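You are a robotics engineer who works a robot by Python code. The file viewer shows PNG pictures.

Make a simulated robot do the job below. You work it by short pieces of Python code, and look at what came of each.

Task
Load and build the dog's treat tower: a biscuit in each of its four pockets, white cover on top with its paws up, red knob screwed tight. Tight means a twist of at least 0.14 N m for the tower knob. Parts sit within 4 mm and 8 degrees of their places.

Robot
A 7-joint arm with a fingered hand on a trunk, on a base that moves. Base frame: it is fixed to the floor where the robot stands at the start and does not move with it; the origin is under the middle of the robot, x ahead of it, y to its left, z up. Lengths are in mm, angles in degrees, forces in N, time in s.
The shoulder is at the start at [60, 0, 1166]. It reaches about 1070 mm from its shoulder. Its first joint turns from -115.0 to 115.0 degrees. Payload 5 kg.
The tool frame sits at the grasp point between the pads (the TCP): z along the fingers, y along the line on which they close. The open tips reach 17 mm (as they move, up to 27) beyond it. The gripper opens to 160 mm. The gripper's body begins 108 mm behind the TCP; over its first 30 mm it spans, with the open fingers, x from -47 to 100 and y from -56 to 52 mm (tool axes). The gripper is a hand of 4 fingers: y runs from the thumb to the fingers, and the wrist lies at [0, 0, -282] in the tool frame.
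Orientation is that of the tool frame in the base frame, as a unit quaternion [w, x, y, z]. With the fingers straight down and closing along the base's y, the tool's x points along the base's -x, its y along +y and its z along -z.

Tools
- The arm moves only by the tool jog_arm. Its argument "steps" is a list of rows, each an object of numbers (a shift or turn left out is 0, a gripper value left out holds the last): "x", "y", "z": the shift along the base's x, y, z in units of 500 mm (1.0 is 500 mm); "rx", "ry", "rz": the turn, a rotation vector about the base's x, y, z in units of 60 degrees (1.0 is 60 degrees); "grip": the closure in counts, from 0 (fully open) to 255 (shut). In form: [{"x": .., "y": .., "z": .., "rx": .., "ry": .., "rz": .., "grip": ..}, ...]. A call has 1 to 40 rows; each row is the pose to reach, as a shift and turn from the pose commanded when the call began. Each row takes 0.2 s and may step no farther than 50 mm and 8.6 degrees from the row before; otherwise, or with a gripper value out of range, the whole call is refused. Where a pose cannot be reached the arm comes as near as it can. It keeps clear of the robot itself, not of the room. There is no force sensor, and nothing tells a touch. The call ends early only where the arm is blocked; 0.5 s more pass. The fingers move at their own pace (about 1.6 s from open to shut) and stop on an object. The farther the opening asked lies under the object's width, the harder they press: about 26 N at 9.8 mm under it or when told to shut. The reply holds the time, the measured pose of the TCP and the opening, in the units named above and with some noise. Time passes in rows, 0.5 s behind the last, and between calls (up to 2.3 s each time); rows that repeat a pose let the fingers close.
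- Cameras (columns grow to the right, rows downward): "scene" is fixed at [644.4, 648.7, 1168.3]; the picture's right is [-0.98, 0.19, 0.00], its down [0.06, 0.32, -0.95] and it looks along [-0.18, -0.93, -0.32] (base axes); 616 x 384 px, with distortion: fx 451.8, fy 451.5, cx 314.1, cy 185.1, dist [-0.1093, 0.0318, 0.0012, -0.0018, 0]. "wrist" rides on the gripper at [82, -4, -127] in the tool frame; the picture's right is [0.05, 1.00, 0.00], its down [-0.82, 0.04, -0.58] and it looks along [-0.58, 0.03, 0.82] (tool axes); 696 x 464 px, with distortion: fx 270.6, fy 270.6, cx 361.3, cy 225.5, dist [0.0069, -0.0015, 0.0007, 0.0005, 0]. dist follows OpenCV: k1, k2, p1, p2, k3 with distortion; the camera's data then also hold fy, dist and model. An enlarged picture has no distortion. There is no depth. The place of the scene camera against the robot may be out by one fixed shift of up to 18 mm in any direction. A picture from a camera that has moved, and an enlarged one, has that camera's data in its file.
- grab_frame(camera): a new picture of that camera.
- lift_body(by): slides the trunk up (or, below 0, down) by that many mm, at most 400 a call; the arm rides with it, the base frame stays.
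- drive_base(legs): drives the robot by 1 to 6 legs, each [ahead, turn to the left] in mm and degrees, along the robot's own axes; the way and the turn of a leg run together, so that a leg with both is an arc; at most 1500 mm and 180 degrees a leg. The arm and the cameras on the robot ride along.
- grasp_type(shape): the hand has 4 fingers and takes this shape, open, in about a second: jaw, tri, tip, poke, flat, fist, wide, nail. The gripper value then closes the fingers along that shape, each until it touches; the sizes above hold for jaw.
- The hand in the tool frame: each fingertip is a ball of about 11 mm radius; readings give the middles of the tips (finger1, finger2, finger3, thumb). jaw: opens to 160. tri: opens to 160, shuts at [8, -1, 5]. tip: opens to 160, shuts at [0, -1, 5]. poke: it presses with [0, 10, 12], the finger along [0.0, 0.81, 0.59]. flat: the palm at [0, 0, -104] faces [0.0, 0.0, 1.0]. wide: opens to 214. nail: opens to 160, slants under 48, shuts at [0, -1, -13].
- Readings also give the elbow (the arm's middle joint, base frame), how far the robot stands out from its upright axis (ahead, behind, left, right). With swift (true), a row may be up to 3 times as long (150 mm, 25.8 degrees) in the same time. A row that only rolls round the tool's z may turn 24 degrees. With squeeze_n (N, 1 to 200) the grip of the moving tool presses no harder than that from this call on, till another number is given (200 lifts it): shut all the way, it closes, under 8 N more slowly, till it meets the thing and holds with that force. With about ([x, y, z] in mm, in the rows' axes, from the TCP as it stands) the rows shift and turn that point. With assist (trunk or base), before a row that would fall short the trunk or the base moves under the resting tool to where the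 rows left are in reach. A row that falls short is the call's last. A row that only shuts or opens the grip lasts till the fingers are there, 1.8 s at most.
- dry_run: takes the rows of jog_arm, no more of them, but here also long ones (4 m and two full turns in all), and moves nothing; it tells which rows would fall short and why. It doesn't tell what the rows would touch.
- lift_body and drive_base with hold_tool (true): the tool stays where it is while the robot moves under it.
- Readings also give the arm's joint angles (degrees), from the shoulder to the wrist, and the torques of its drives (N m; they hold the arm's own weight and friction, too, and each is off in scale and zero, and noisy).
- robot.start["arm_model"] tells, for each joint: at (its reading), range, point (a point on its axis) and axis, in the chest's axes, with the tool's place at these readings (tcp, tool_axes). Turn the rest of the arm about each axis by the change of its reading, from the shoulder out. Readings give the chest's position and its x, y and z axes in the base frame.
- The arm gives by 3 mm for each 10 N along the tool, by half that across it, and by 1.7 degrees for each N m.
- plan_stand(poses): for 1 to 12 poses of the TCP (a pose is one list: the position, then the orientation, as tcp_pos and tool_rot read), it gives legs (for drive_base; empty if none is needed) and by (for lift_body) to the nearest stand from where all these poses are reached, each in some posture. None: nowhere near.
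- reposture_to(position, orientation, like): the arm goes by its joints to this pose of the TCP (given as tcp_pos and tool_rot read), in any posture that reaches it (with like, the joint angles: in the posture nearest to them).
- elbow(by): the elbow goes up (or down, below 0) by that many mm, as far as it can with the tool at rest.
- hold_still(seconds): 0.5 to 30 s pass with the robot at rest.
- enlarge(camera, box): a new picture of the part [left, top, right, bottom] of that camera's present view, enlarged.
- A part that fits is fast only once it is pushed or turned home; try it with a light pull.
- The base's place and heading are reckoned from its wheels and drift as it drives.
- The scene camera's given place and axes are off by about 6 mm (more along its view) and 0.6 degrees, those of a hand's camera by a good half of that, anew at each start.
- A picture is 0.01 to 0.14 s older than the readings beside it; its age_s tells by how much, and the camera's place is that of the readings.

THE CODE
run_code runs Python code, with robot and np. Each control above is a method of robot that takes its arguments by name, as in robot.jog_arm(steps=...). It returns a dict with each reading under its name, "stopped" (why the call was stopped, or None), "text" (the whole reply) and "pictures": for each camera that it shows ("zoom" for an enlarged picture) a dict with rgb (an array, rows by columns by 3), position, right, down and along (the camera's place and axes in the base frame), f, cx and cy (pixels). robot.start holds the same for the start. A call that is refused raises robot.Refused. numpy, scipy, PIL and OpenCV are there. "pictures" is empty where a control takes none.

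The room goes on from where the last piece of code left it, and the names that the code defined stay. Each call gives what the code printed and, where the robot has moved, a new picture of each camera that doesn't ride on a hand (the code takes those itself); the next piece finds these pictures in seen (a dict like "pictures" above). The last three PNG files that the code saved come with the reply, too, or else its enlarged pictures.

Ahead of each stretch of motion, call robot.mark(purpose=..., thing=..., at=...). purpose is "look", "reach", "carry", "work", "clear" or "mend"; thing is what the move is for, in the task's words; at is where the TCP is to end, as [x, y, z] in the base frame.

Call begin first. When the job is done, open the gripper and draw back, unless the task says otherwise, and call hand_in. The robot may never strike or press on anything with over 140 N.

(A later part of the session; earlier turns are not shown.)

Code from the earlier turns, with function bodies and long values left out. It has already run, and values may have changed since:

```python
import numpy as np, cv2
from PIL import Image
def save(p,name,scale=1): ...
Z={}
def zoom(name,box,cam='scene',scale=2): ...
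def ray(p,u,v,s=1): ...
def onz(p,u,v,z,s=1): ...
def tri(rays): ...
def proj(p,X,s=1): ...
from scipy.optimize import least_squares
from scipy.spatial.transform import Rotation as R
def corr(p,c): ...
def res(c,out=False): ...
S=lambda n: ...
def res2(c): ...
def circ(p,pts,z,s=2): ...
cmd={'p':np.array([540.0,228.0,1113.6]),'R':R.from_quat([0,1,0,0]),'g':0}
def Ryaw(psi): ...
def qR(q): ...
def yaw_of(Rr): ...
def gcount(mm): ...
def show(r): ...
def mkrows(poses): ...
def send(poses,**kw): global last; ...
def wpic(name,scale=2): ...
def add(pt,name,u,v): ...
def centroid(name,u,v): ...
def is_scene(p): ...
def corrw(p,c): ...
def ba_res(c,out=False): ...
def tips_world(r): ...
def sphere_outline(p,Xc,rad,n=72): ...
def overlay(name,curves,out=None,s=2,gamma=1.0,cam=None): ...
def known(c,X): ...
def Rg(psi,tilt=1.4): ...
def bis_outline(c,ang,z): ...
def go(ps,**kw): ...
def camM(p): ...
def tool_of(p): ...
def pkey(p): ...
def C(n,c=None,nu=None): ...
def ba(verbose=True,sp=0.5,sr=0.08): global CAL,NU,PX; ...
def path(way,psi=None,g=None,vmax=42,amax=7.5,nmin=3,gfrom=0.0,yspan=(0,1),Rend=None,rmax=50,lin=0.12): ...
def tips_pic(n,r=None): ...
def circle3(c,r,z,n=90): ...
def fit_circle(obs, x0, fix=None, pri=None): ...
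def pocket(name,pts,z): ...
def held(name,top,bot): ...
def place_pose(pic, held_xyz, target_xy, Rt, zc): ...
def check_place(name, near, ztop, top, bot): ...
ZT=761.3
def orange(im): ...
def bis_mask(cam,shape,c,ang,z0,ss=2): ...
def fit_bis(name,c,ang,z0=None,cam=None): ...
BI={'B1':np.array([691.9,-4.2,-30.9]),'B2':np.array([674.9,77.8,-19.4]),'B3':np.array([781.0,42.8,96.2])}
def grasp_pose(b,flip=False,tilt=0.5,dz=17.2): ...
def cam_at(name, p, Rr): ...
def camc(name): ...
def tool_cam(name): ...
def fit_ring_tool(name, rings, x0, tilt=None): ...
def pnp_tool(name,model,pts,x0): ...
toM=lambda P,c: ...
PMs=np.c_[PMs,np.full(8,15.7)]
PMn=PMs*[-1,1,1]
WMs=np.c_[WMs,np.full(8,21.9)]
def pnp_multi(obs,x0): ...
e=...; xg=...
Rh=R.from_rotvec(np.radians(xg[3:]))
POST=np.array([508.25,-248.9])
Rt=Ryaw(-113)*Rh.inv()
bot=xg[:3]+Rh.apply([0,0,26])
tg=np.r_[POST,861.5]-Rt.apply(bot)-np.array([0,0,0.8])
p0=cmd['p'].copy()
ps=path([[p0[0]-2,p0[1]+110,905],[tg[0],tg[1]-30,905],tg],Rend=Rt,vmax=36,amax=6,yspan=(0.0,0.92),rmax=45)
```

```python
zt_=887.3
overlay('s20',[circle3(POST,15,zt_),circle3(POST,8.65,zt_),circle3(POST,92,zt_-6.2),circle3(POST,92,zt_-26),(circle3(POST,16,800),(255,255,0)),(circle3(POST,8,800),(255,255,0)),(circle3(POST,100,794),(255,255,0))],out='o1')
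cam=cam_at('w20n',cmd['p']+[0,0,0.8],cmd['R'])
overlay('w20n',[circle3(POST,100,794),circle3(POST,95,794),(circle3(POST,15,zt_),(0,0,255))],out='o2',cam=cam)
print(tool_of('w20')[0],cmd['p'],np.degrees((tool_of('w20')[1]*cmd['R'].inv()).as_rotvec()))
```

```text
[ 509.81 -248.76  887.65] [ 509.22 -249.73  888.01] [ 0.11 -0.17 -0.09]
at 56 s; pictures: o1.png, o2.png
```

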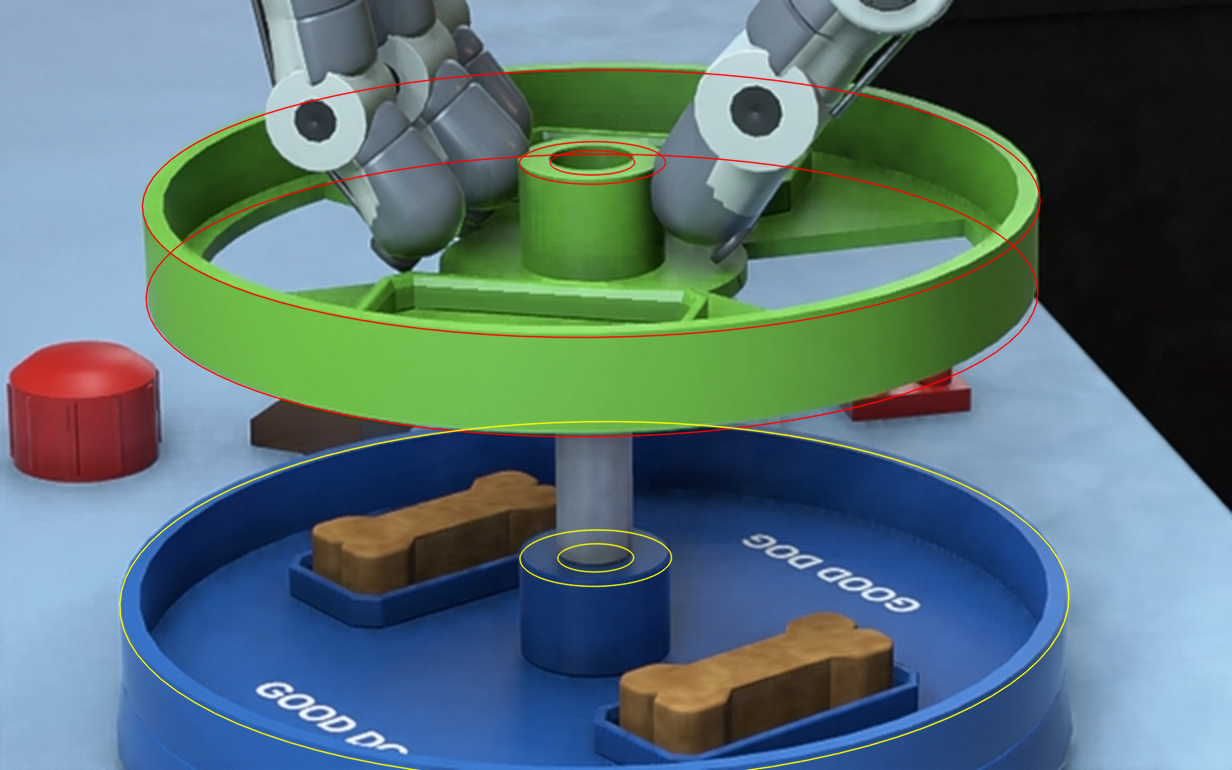

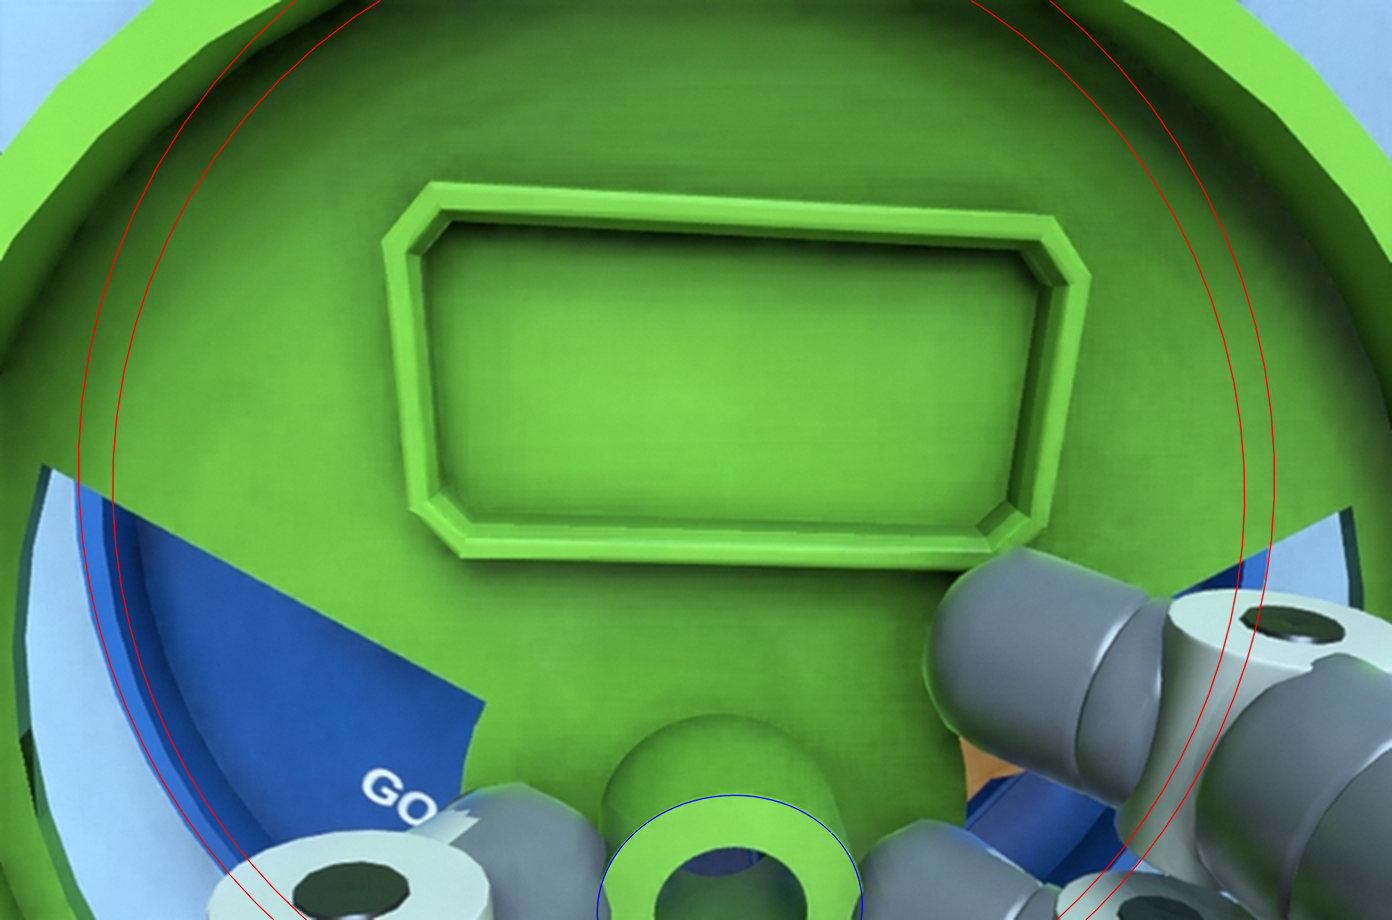

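```python
def ortho(name,cam,x0,x1,y0,y1,z,ppm=10):
    xs=np.arange(x0,x1,1/ppm); ys=np.arange(y1,y0,-1/ppm); X,Y=np.meshgrid(xs,ys)
    uv=proj(cam,np.c_[X.ravel(),Y.ravel(),np.full(X.size,z)]).astype(np.float32).reshape(X.shape+(2,))
    im=cv2.remap(Z[name]['rgb'],uv[...,0],uv[...,1],cv2.INTER_CUBIC)
    for x in np.arange(np.ceil(x0/10)*10,x1,10): cv2.line(im,(int((x-x0)*ppm),0),(int((x-x0)*ppm),im.shape[0]),(255,0,0),1)
    for y in np.arange(np.ceil(y0/10)*10,y1,10): cv2.line(im,(0,int((y1-y)*ppm)),(im.shape[1],int((y1-y)*ppm)),(255,0,0),1)
    return im
ims=[ortho(n,c,425,475,-300,-250,779.7,9) for n,c in(('w9z',C('w9z')),('w20',cam_at('w20',cmd['p']+[0,0,0.8],cmd['R'])),('blue',C('blue')))]
ims2=[ortho(n,c,530,580,-310,-260,785.7,9) for n,c in(('w9p',C('w9p')),('w20',cam_at('w20',cmd['p']+[0,0,0.8],cmd['R'])),('s20',C('s20')))]
Image.fromarray(np.vstack([np.hstack(ims),np.hstack(ims2)])).save('o1.png')
```

```text
at 56 s; pictures: o1.png
```

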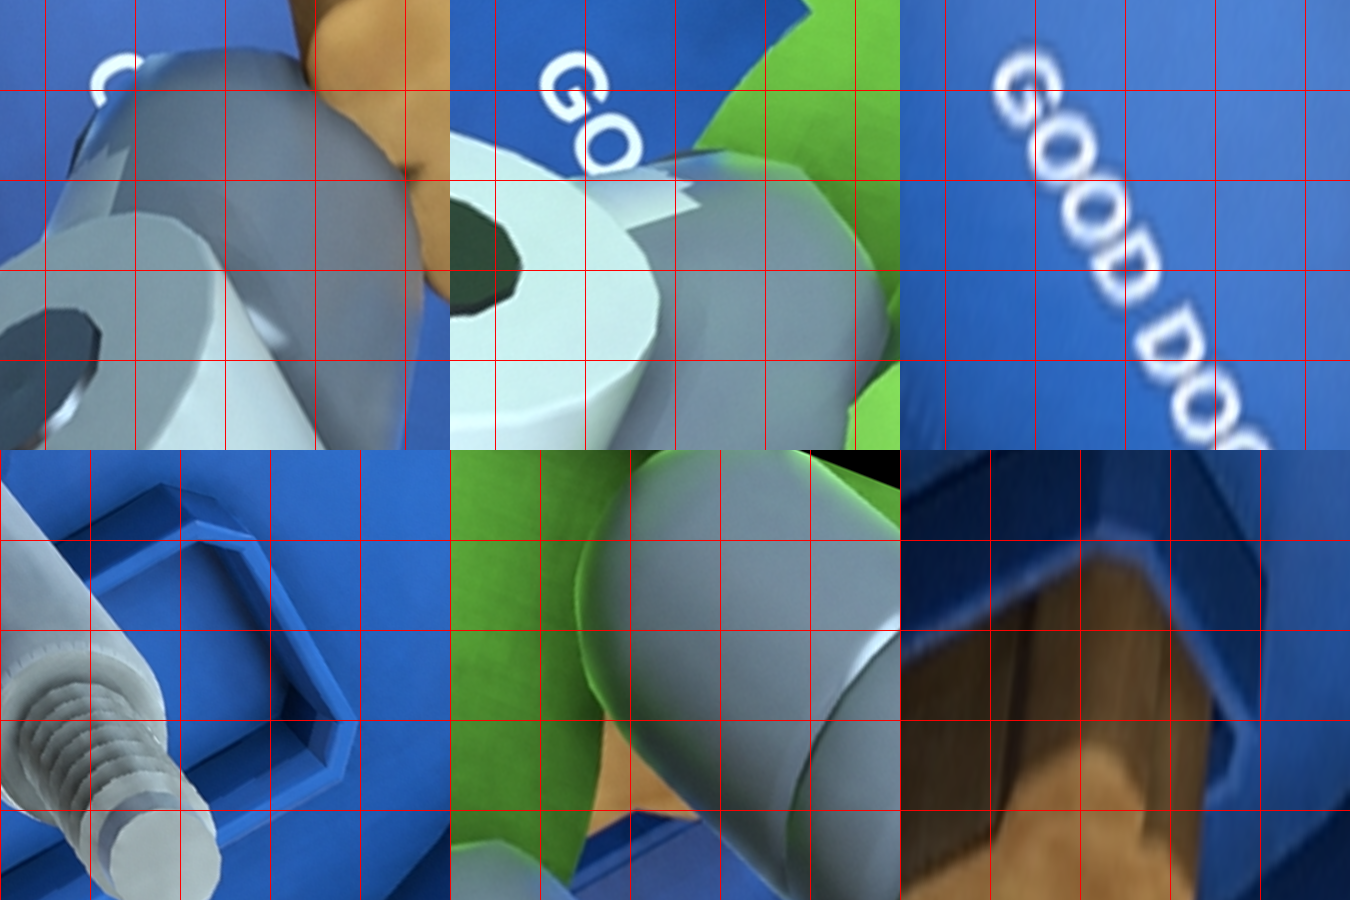

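```python
r=go(path([cmd['p']+[-0.2,0.1,-24]],vmax=6))
zoom('w21',[250,130,470,277],cam='wrist'); zoom('s21',[240,160,360,235])
```

```text
t 57.0 stop None tcp [509.4, -249.1, 863.2] yaw -113.38 z-axis [4.57, -1.11] gap 33.3 cmd [ 509.02 -249.63  864.01]
  tips [[29.2, 27.9, 6.1], [-0.1, 22.0, 4.7], [-29.9, 30.5, 7.0], [-0.1, -25.7, 3.2]] 
  q [16.8, 36.1, -15.2, 113.8, 13.0, 32.6, -32.4] tau [0.41, -25.16, -0.93, -7.2, 0.03, -0.46, 0.12] chest [0.7, 0.3, 1166.8] base [2.5, 1.9, -0.1]
at 57 s; pictures: scene, w21.png, s21.png
```

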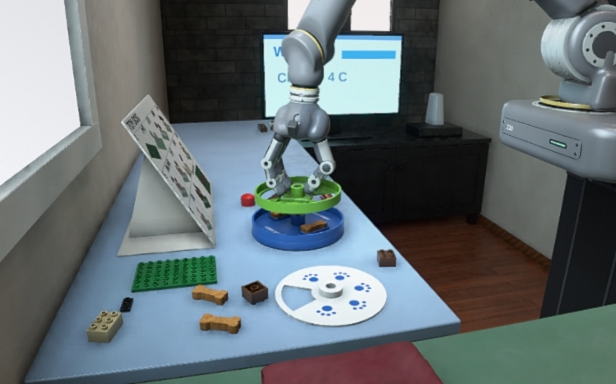

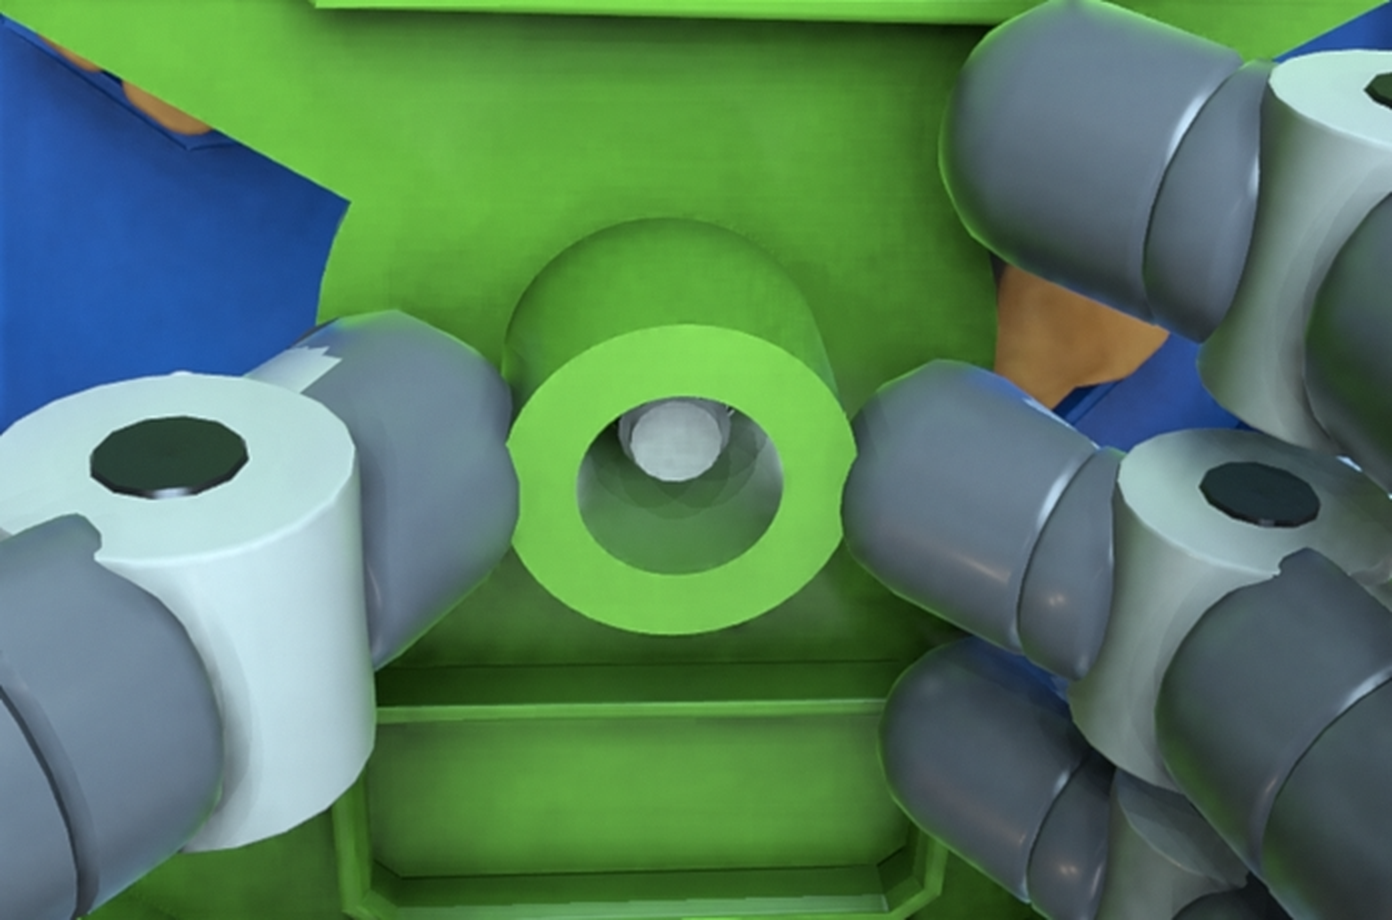

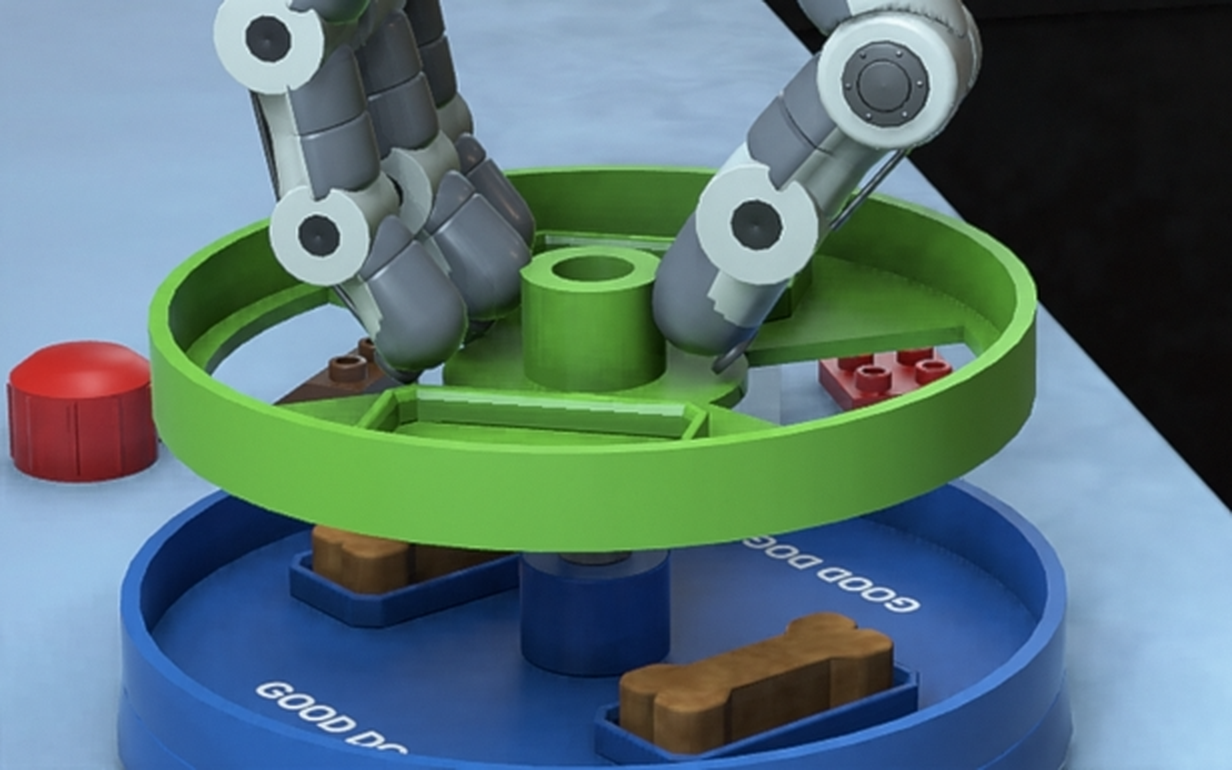

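```python
tg=cmd['p'].copy(); tg[2]=826.0
r=go(path([tg],vmax=10))
zoom('s22',[240,160,360,235])
print(onz(C('s22'),594,440,826,2))
overlay('s22',[circle3(POST,15,826),circle3(POST,92,826-6.2),circle3(POST,92,800)])
```

```text
t 58.5 stop None tcp [509.2, -248.9, 826.8] yaw -113.48 z-axis [4.47, -1.18] gap 32.7 cmd [ 509.02 -249.63  826.  ]
  tips [[29.2, 27.9, 6.1], [-0.1, 22.0, 4.7], [-29.9, 30.5, 7.0], [-0.1, -25.7, 3.2]] 
  q [18.9, 40.5, -12.7, 113.2, 15.9, 28.0, -32.8] tau [-0.01, -24.59, 0.17, -5.68, -0.14, -0.39, 0.0] chest [0.5, 0.4, 1166.8] base [2.5, 1.9, -0.1]
[ 508.2  -249.73  826.  ]
at 58 s; pictures: scene, s22.png
```

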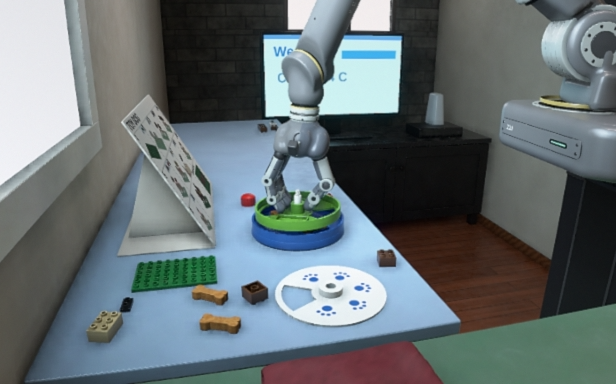

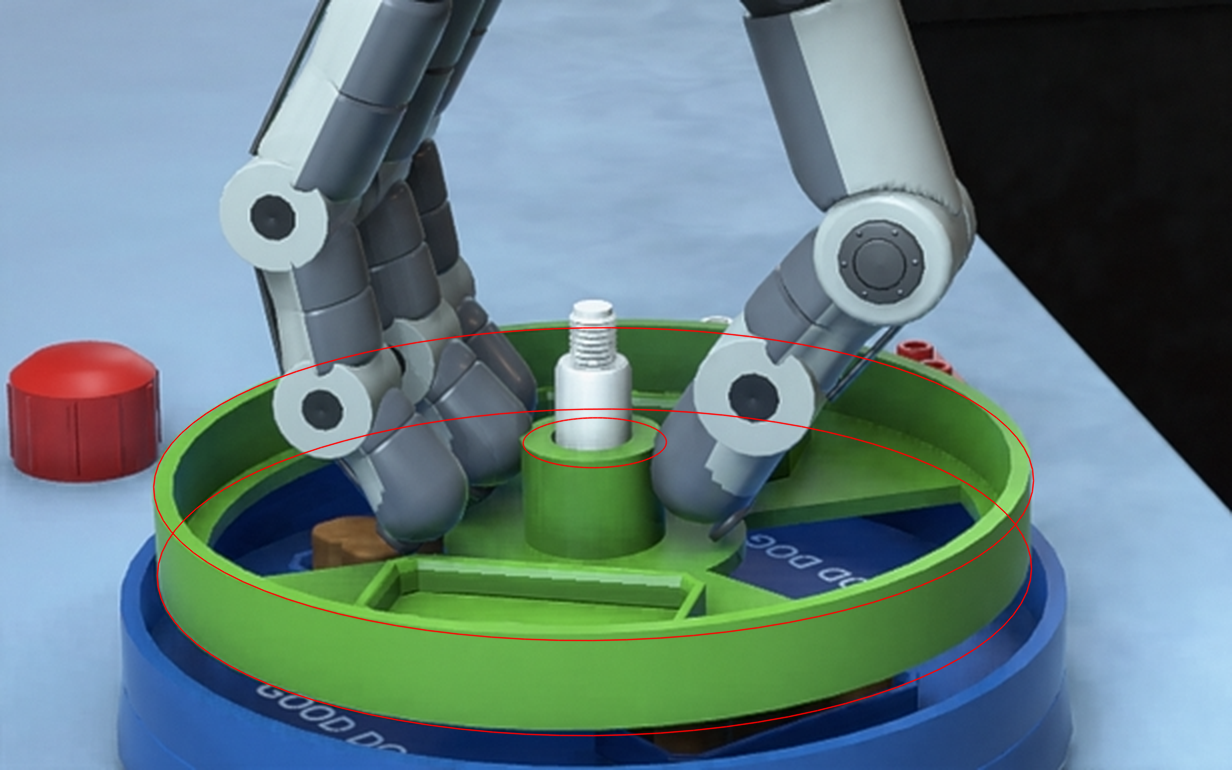

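```python
robot.mark(purpose='clear',thing='green tier of the tower',at=[510,-247,890])
tg=cmd['p']+[0,0,-0.6]
r=go([(tg,cmd['R'],None),(tg,cmd['R'],gcount(52))])
zoom('w23n',[200,35,500,185],cam='wrist'); zoom('w23',[250,130,470,277],cam='wrist')
def Rg2(psi,tilt,roll): return Ryaw(psi)*R.from_euler('x',-tilt,degrees=True)*R.from_euler('y',roll,degrees=True)
def grasp_pose(b,roll,tilt=0.5,dz=17.5):
    Rt=Rg2(b[2]-90,tilt,roll); q=np.r_[b[:2],0]-Rt.apply([0.6,-0.9,5]); q[2]=ZT+dz; return q,Rt
tg,Rt=grasp_pose(BI['B2'],8); print(tg)
robot.mark(purpose='reach',thing='biscuit',at=[round(float(x),1) for x in tg])
p0=cmd['p'].copy()
ps=path([[p0[0],p0[1],905],[tg[0]-25,tg[1]-50,880],[tg[0],tg[1],845]],Rend=Rt,vmax=42,yspan=(0.2,0.95),rmax=30); print([np.round(p[0]).tolist() for p in ps])
r=go(ps)
r=robot.grasp_type(shape='tip'); show(r); last=r
zoom('w24',[200,70,520,283],cam='wrist'); zoom('s24',[240,170,360,250])
for n in(C('w24'),camc('w24')): print(fit_bis('w24',BI['B2'][:2],BI['B2'][2],cam=n),fit_bis('w24',BI['B1'][:2],BI['B1'][2],cam=n))
```

```text
t 60.0 stop None tcp [509.3, -249.8, 825.2] yaw -113.38 z-axis [4.53, -1.27] gap 51.8 cmd [ 509.02 -249.63  825.4 ]
  tips [[30.0, 36.2, 5.5], [0.1, 35.7, 6.3], [-29.2, 36.1, 5.8], [-0.7, -38.4, 3.9]] 
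  q [19.0, 40.6, -12.6, 113.2, 16.0, 27.7, -32.9] tau [-0.2, -25.12, -1.03, -6.06, -0.12, -0.39, 0.1] chest [0.6, 0.4, 1166.8] base [2.5, 1.9, -0.1]
[675.28  76.3  778.8 ]
[[509.0, -250.0, 832.0], [509.0, -250.0, 847.0], [509.0, -250.0, 868.0], [512.0, -245.0, 895.0], [525.0, -218.0, 902.0], [542.0, -185.0, 899.0], [560.0, -149.0, 896.0], [579.0, -113.0, 893.0], [598.0, -76.0, 889.0], [616.0, -41.0, 886.0], [633.0, -8.0, 883.0], [648.0, 21.0, 878.0], [659.0, 44.0, 868.0], [667.0, 60.0, 856.0], [673.0, 71.0, 849.0], [675.0, 76.0, 845.0]]
t 63.7 stop None tcp [675.7, 76.4, 843.6] yaw -109.31 z-axis [3.2, 7.74] gap 52.4 cmd [675.28  76.3  845.  ]
  tips [[30.0, 36.2, 5.5], [0.1, 35.7, 6.3], [-29.2, 36.1, 5.8], [-0.7, -38.4, 3.9]] 
  q [-11.7, 48.6, -11.1, 91.1, 13.0, 46.0, -7.3] tau [0.12, -30.14, -0.39, -7.9, -0.03, -0.32, -0.05] chest [0.5, 0.5, 1166.3] base [2.5, 1.9, -0.1]
t 64.6 stop None tcp [675.9, 76.0, 843.8] yaw -109.32 z-axis [3.36, 7.71] gap 160.0 cmd [675.28  76.3  845.  ]
  tips [[30.0, 121.0, -12.4], [0.4, 89.0, 7.4], [-30.2, 121.3, -11.0], [-0.1, -88.7, 6.7]] 
  q [-11.7, 48.6, -11.0, 91.2, 13.0, 45.9, -7.4] tau [0.11, -29.03, -1.08, -8.65, -0.11, -0.21, 0.08] chest [0.6, 0.5, 1166.3] base [2.5, 1.9, -0.1]
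(array([674.62,  80.63, -19.25]), np.float64(0.022)) (array([691.66,  -1.36, -30.93]), np.float64(0.026))
(array([673.57,  78.42, -19.49]), np.float64(0.027)) (array([690.49,  -3.6 , -31.25]), np.float64(0.028))
at 65 s; pictures: scene, w23.png, w24.png, s24.png
```

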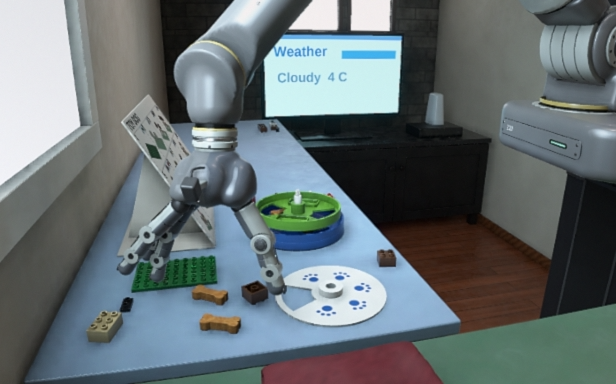

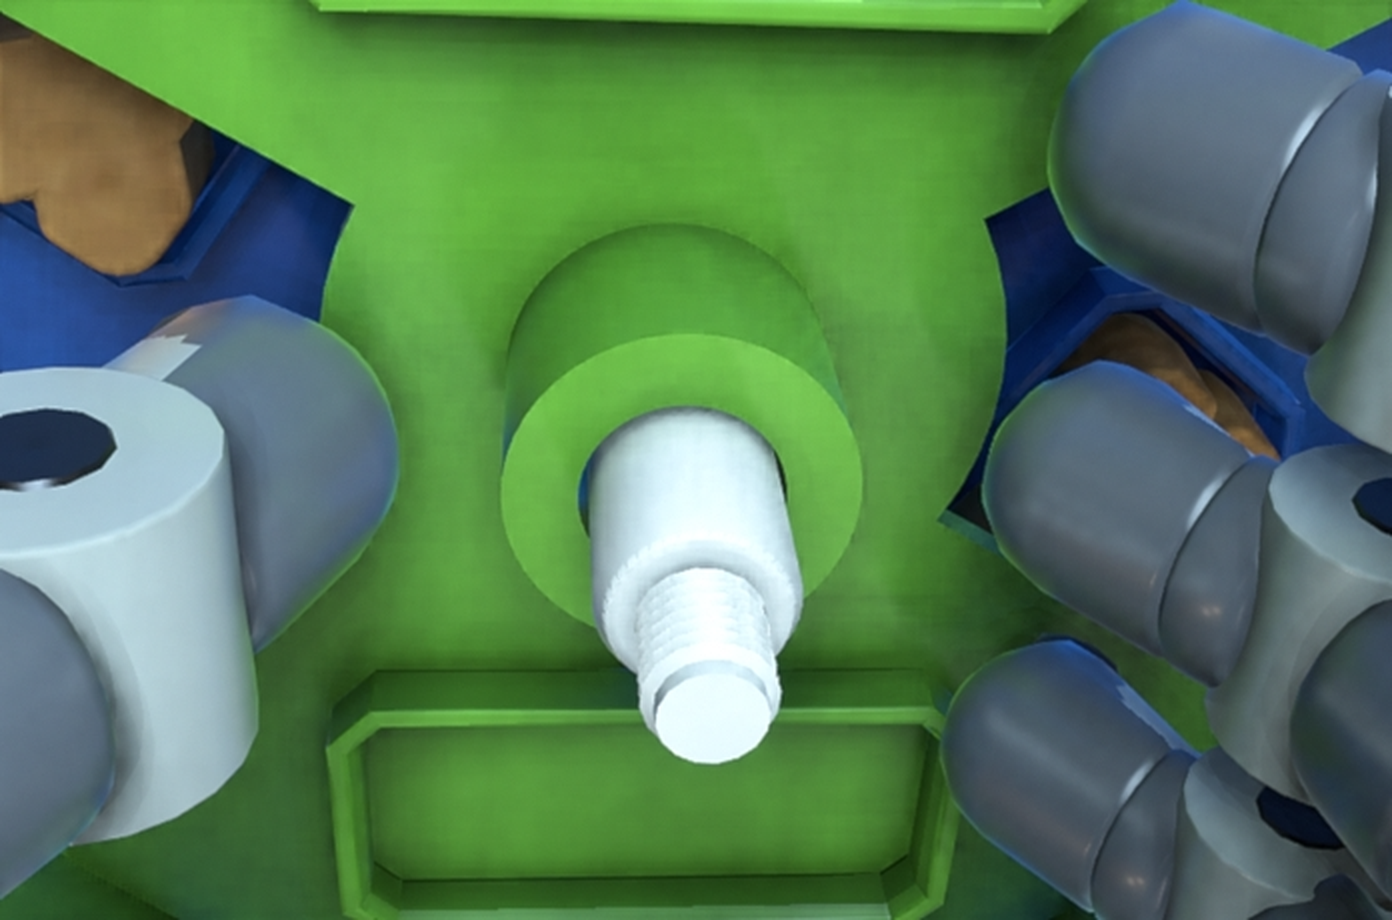

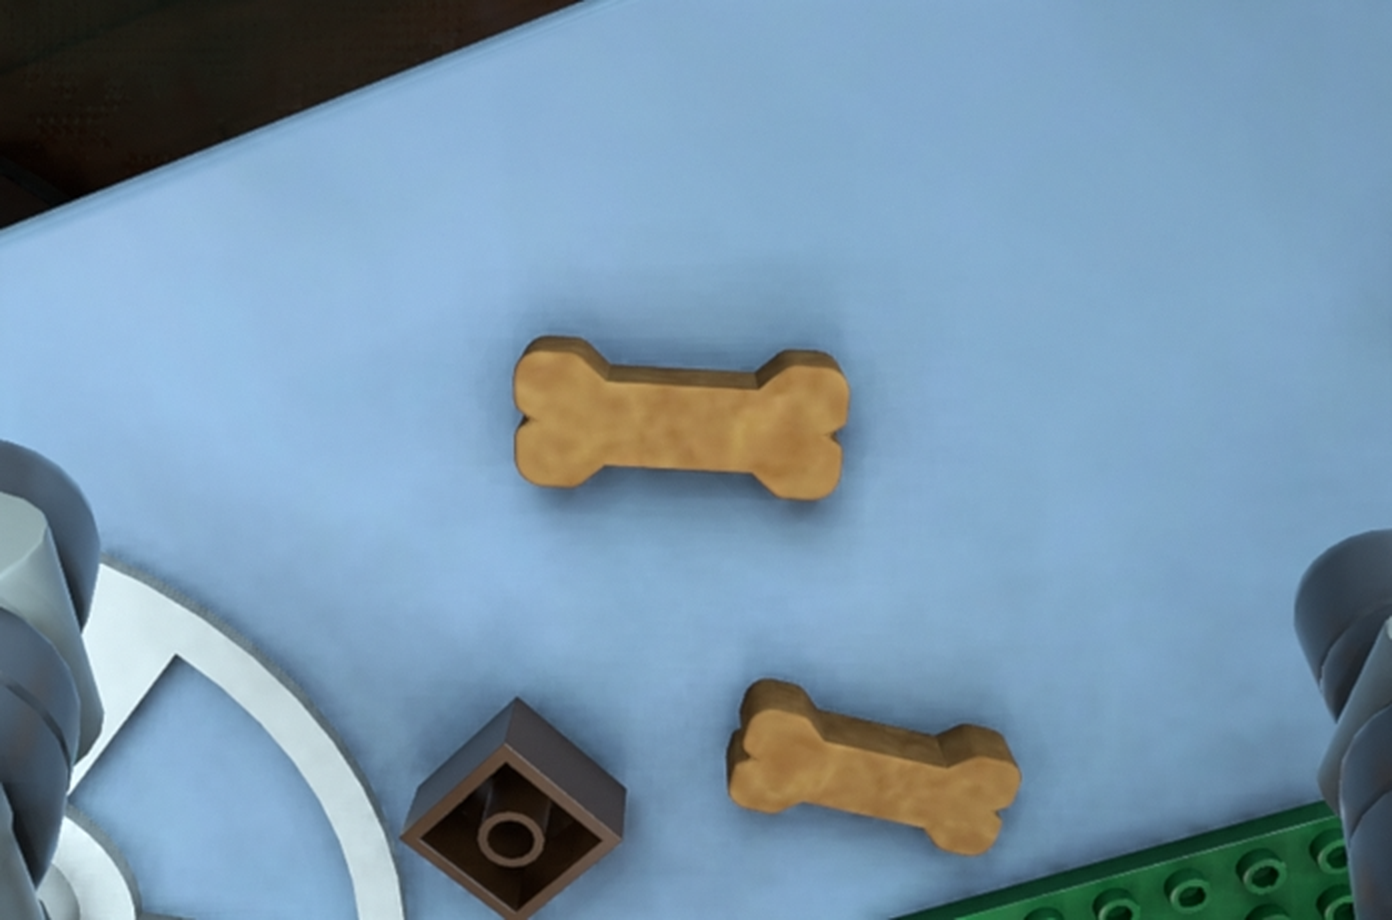

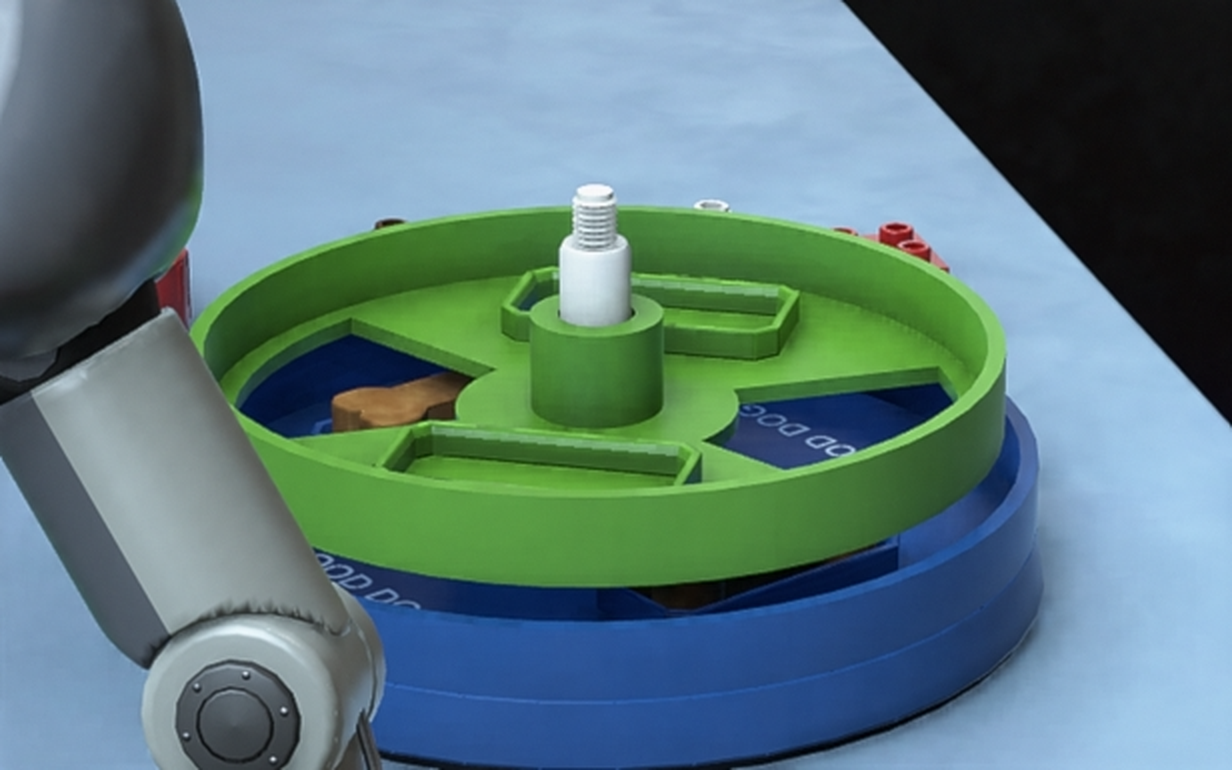

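```python
tg,Rt=grasp_pose(np.array([674.1,78.3,-19.4]),8); print(tg)
robot.mark(purpose='reach',thing='biscuit',at=[round(float(x),1) for x in tg])
ps=path([tg],Rend=Rt,g=gcount(72),vmax=11); r=go(ps,squeeze_n=15)
zoom('w25',[250,130,470,277],cam='wrist')
b,e=fit_bis('w25',(674.1,78.3),-19.4,cam=camc('w25')); print(b,e)
if np.hypot(b[0]-674.1,b[1]-78.3)<2.0 and e<0.1:
    r=send([(tg,Rt,gcount(45))]); zoom('w26',[250,130,470,277],cam='wrist')
```

```text
[674.48  76.8  778.8 ]
t 66.9 stop None tcp [673.8, 76.1, 779.2] yaw -109.31 z-axis [3.2, 7.74] gap 68.2 cmd [674.48  76.8  778.8 ]
  tips [[29.9, 124.4, -15.2], [0.1, 42.8, 6.1], [-29.4, 125.2, -15.2], [-0.4, -49.4, 3.8]] 
  q [-10.0, 55.5, -8.7, 89.5, 16.2, 39.8, -7.6] tau [0.91, -29.46, -0.98, -7.86, -0.05, -0.35, -0.01] chest [0.6, 0.5, 1166.3] base [2.5, 1.9, -0.1]
[674.71  79.06 -19.42] 0.015
t 67.6 stop None tcp [673.6, 76.3, 779.4] yaw -109.29 z-axis [2.95, 7.7] gap 54.6 cmd [674.48  76.8  778.8 ]
  tips [[30.8, 123.2, -12.0], [-0.1, 35.6, 5.7], [-30.1, 122.8, -13.4], [1.1, -41.1, 4.2]] 
  q [-10.0, 55.5, -8.8, 89.4, 16.1, 40.0, -7.6] tau [0.22, -29.43, -1.31, -7.77, -0.25, -0.63, 0.06] chest [0.5, 0.5, 1166.3] base [2.5, 1.9, -0.1]
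at 68 s; pictures: scene, w25.png, w26.png
```

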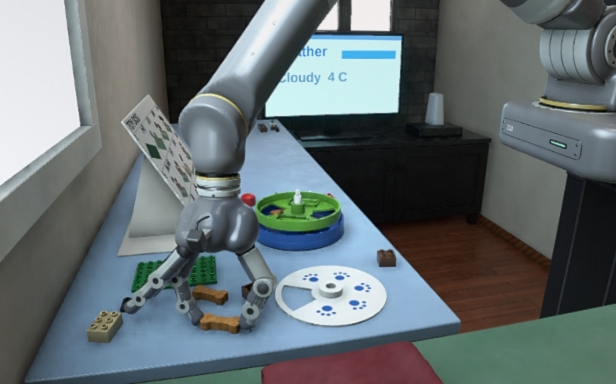

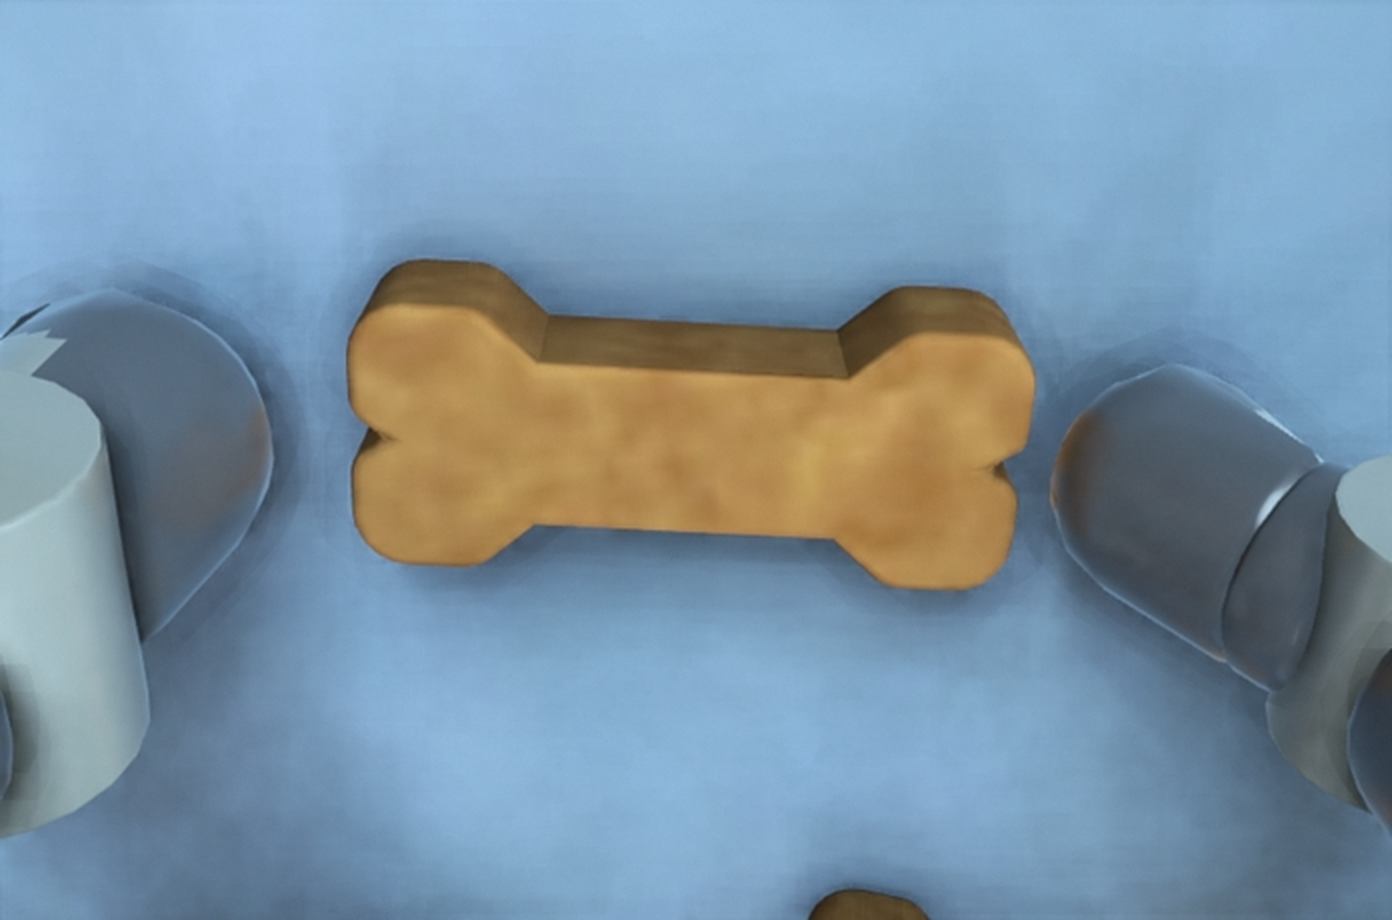

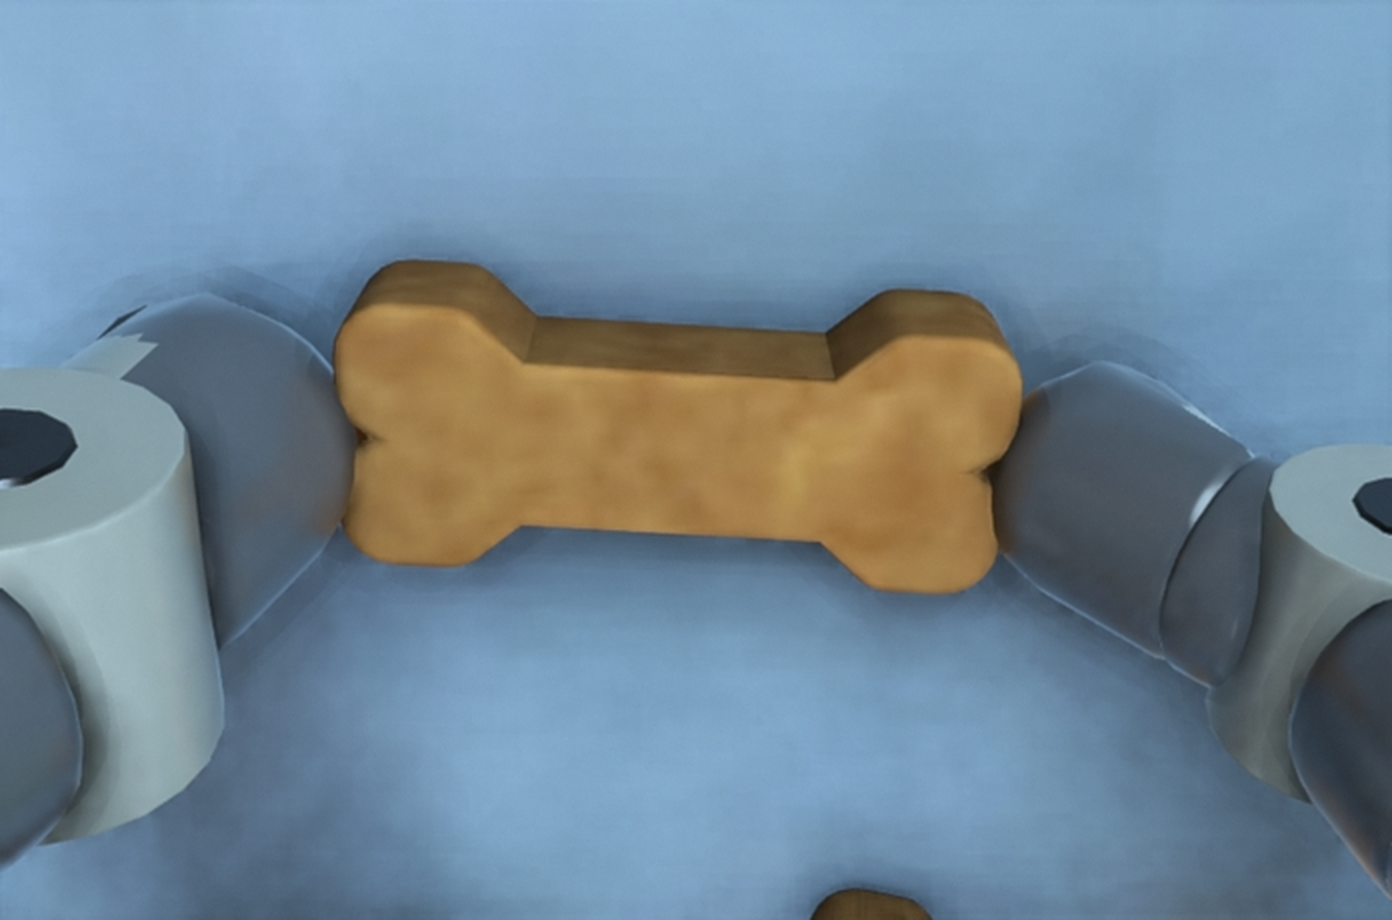

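```python
ZG=826.5-15.7
def tier_pts(ang,M,top=826.5,c=POST):
    a=np.radians(ang); ey=np.array([np.cos(a),np.sin(a)]); ex=np.array([-np.sin(a),np.cos(a)]); M=np.array(M)
    return np.c_[c+np.outer(M[:,0],ex)+np.outer(M[:,1],ey),top-M[:,2]]
obs=[(WMs[2],(351,318)),(WMs[6],(494,370)),(WMs[7],(735,390)),(WMs[3],(940,367)),(WMs[4],(704,440)),(PMs[0],(756,330)),(PMs[7],(779,328)),(PMs[6],(799,291)),(PMs[5],(783,284)),(PMs[2],(502,306))]
f=lambda x:np.r_[(proj(C('s24'),tier_pts(x[0],[o[0] for o in obs],x[1]),2)-np.array([o[1] for o in obs])).ravel()]
s=least_squares(f,[-23,826.5]); print(s.x,s.fun)
AG,TOPG=s.x
x,e=pnp_multi([('w23',[[0,0,0],WMs[4],WMs[5],WMs[6],PMn[0],PMn[1],PMs[0],PMs[1],PMs[7],PMs[6]],[(683,492),(356,206),(985,219),(938,520),(318,12),(1049,34),(370,711),(936,706),(327,747),(344,912)])],[0,0,0,4,0,0]); print(x,e)
Rw=(Ryaw(-113)*Rh.inv())*R.from_rotvec(np.radians(x[3:])); print('wrist: tier y heading',yaw_of(Rw)+90,np.degrees(Rw.as_matrix()[:2,2]))
def held2(name,top,bot,roll):
    cam=tool_cam(name)
    Mt=np.array([(7.4,-13.05,0),(7.4,13.05,0),(-7.4,13.05,0),(-7.4,-13.05,0)]); Mb=np.array([(7.4,-13.05,13.8),(7.4,13.05,13.8)])
    def f(x):
        Q=R.from_rotvec(np.radians(x[3:])).apply(np.vstack([Mt,Mb]))+x[:3]
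        return np.r_[(proj(cam,Q,2)-np.array(top+bot)).ravel(),(x[3]-0.5)*0.8,(x[4]+roll)*0.8,(x[2]-3.5)*1.0]
    s=least_squares(f,[0,0,4,0,-roll,0]); return s.x,s.fun
xb,e=held2('w26',[(524,362),(835,380),(821,542),(521,526)],[(536,316),(826,333)],8); print(xb,e)
```

```text
[-22.99 827.43] [-0.54 -0.74  2.74 -1.98 -2.44 -2.63 -3.43 -2.74 -2.72 -1.18 -0.82  3.97
 -0.11  0.48  0.64  2.97  1.87  1.63 -2.84  0.35]
[ 0.48 -0.9  -0.12  4.73 -0.84 -0.26] [ 0.25  1.81  0.28  0.49 -0.62  0.48 -0.46  0.41  0.2  -1.33 -0.38 -1.
  0.38 -0.56 -0.13 -0.17  0.43 -0.33  0.06  0.34]
wrist: tier y heading -23.12294912417171 [-0.33 -0.32]
[  1.86  -1.74   4.51   0.01 -10.06   0.12] [-0.8   0.28  1.37 -0.07 -0.51  0.3  -0.24  0.28  1.22 -0.13 -1.06 -0.67
 -0.39 -1.65  1.01]
at 68 s; pictures: none, as the robot has not moved
```

```python
AG=-23.05; ZG=811.2
cGf=tier_pts(AG,[(-51.5,0,15.7)],826.9)[0]; cGn=tier_pts(AG,[(51.5,0,15.7)],826.9)[0]; print(cGf,cGn)
Rt=Rg2(AG-90+0.1,1.5,8)
bot=np.array([1.4,-1.3,4.2])+R.from_euler('y',-8,degrees=True).apply([0,0,13.8])
tg=np.r_[cGf[:2],ZG+7]-Rt.apply(bot)-[0,0,0.8]; print(tg)
robot.mark(purpose='carry',thing='biscuit',at=[round(float(tg[0]),1),round(float(tg[1]),1),828.0])
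p0=cmd['p'].copy()
ps=[(p0,cmd['R'],None)]+path([[p0[0],p0[1],850],[600,-70,893],[tg[0],tg[1],893],tg],Rend=Rt,vmax=40,yspan=(0.1,0.7),rmax=28); print([np.round(p[0]).tolist() for p in ps])
r=go(ps)
zoom('w27',[250,130,470,277],cam='wrist'); print(tool_of('w27')[0]); zoom('s27',[240,170,360,250])
```

```text
[ 488.09 -296.29  811.2 ] [ 528.41 -201.51  811.2 ]
[ 488.09 -298.43  835.19]
[[674.0, 77.0, 779.0], [674.0, 77.0, 784.0], [674.0, 77.0, 795.0], [674.0, 77.0, 811.0], [674.0, 76.0, 832.0], [668.0, 64.0, 852.0], [655.0, 39.0, 861.0], [641.0, 12.0, 869.0], [626.0, -18.0, 878.0], [610.0, -50.0, 887.0], [593.0, -83.0, 893.0], [577.0, -118.0, 893.0], [560.0, -152.0, 893.0], [544.0, -185.0, 893.0], [529.0, -216.0, 893.0], [514.0, -245.0, 893.0], [502.0, -271.0, 893.0], [491.0, -292.0, 886.0], [488.0, -298.0, 868.0], [488.0, -298.0, 852.0], [488.0, -298.0, 841.0], [488.0, -298.0, 835.0]]
t 72.3 stop None tcp [488.8, -298.0, 834.6] yaw -112.92 z-axis [4.51, 6.84] gap 53.6 cmd [ 488.09 -298.43  835.19]
  tips [[29.7, 99.8, 3.5], [0.1, 35.1, 5.0], [-29.9, 100.2, 2.7], [-0.7, -40.0, 4.0]] 
  q [30.7, 42.1, -10.7, 107.1, 16.8, 40.8, -49.3] tau [0.0, -25.79, -0.66, -6.13, 0.15, -0.2, 0.04] chest [0.2, -0.2, 1166.5] base [2.5, 1.9, -0.1]
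[ 486.9  -297.57  835.74]
at 72 s; pictures: scene, w27.png, s27.png
```

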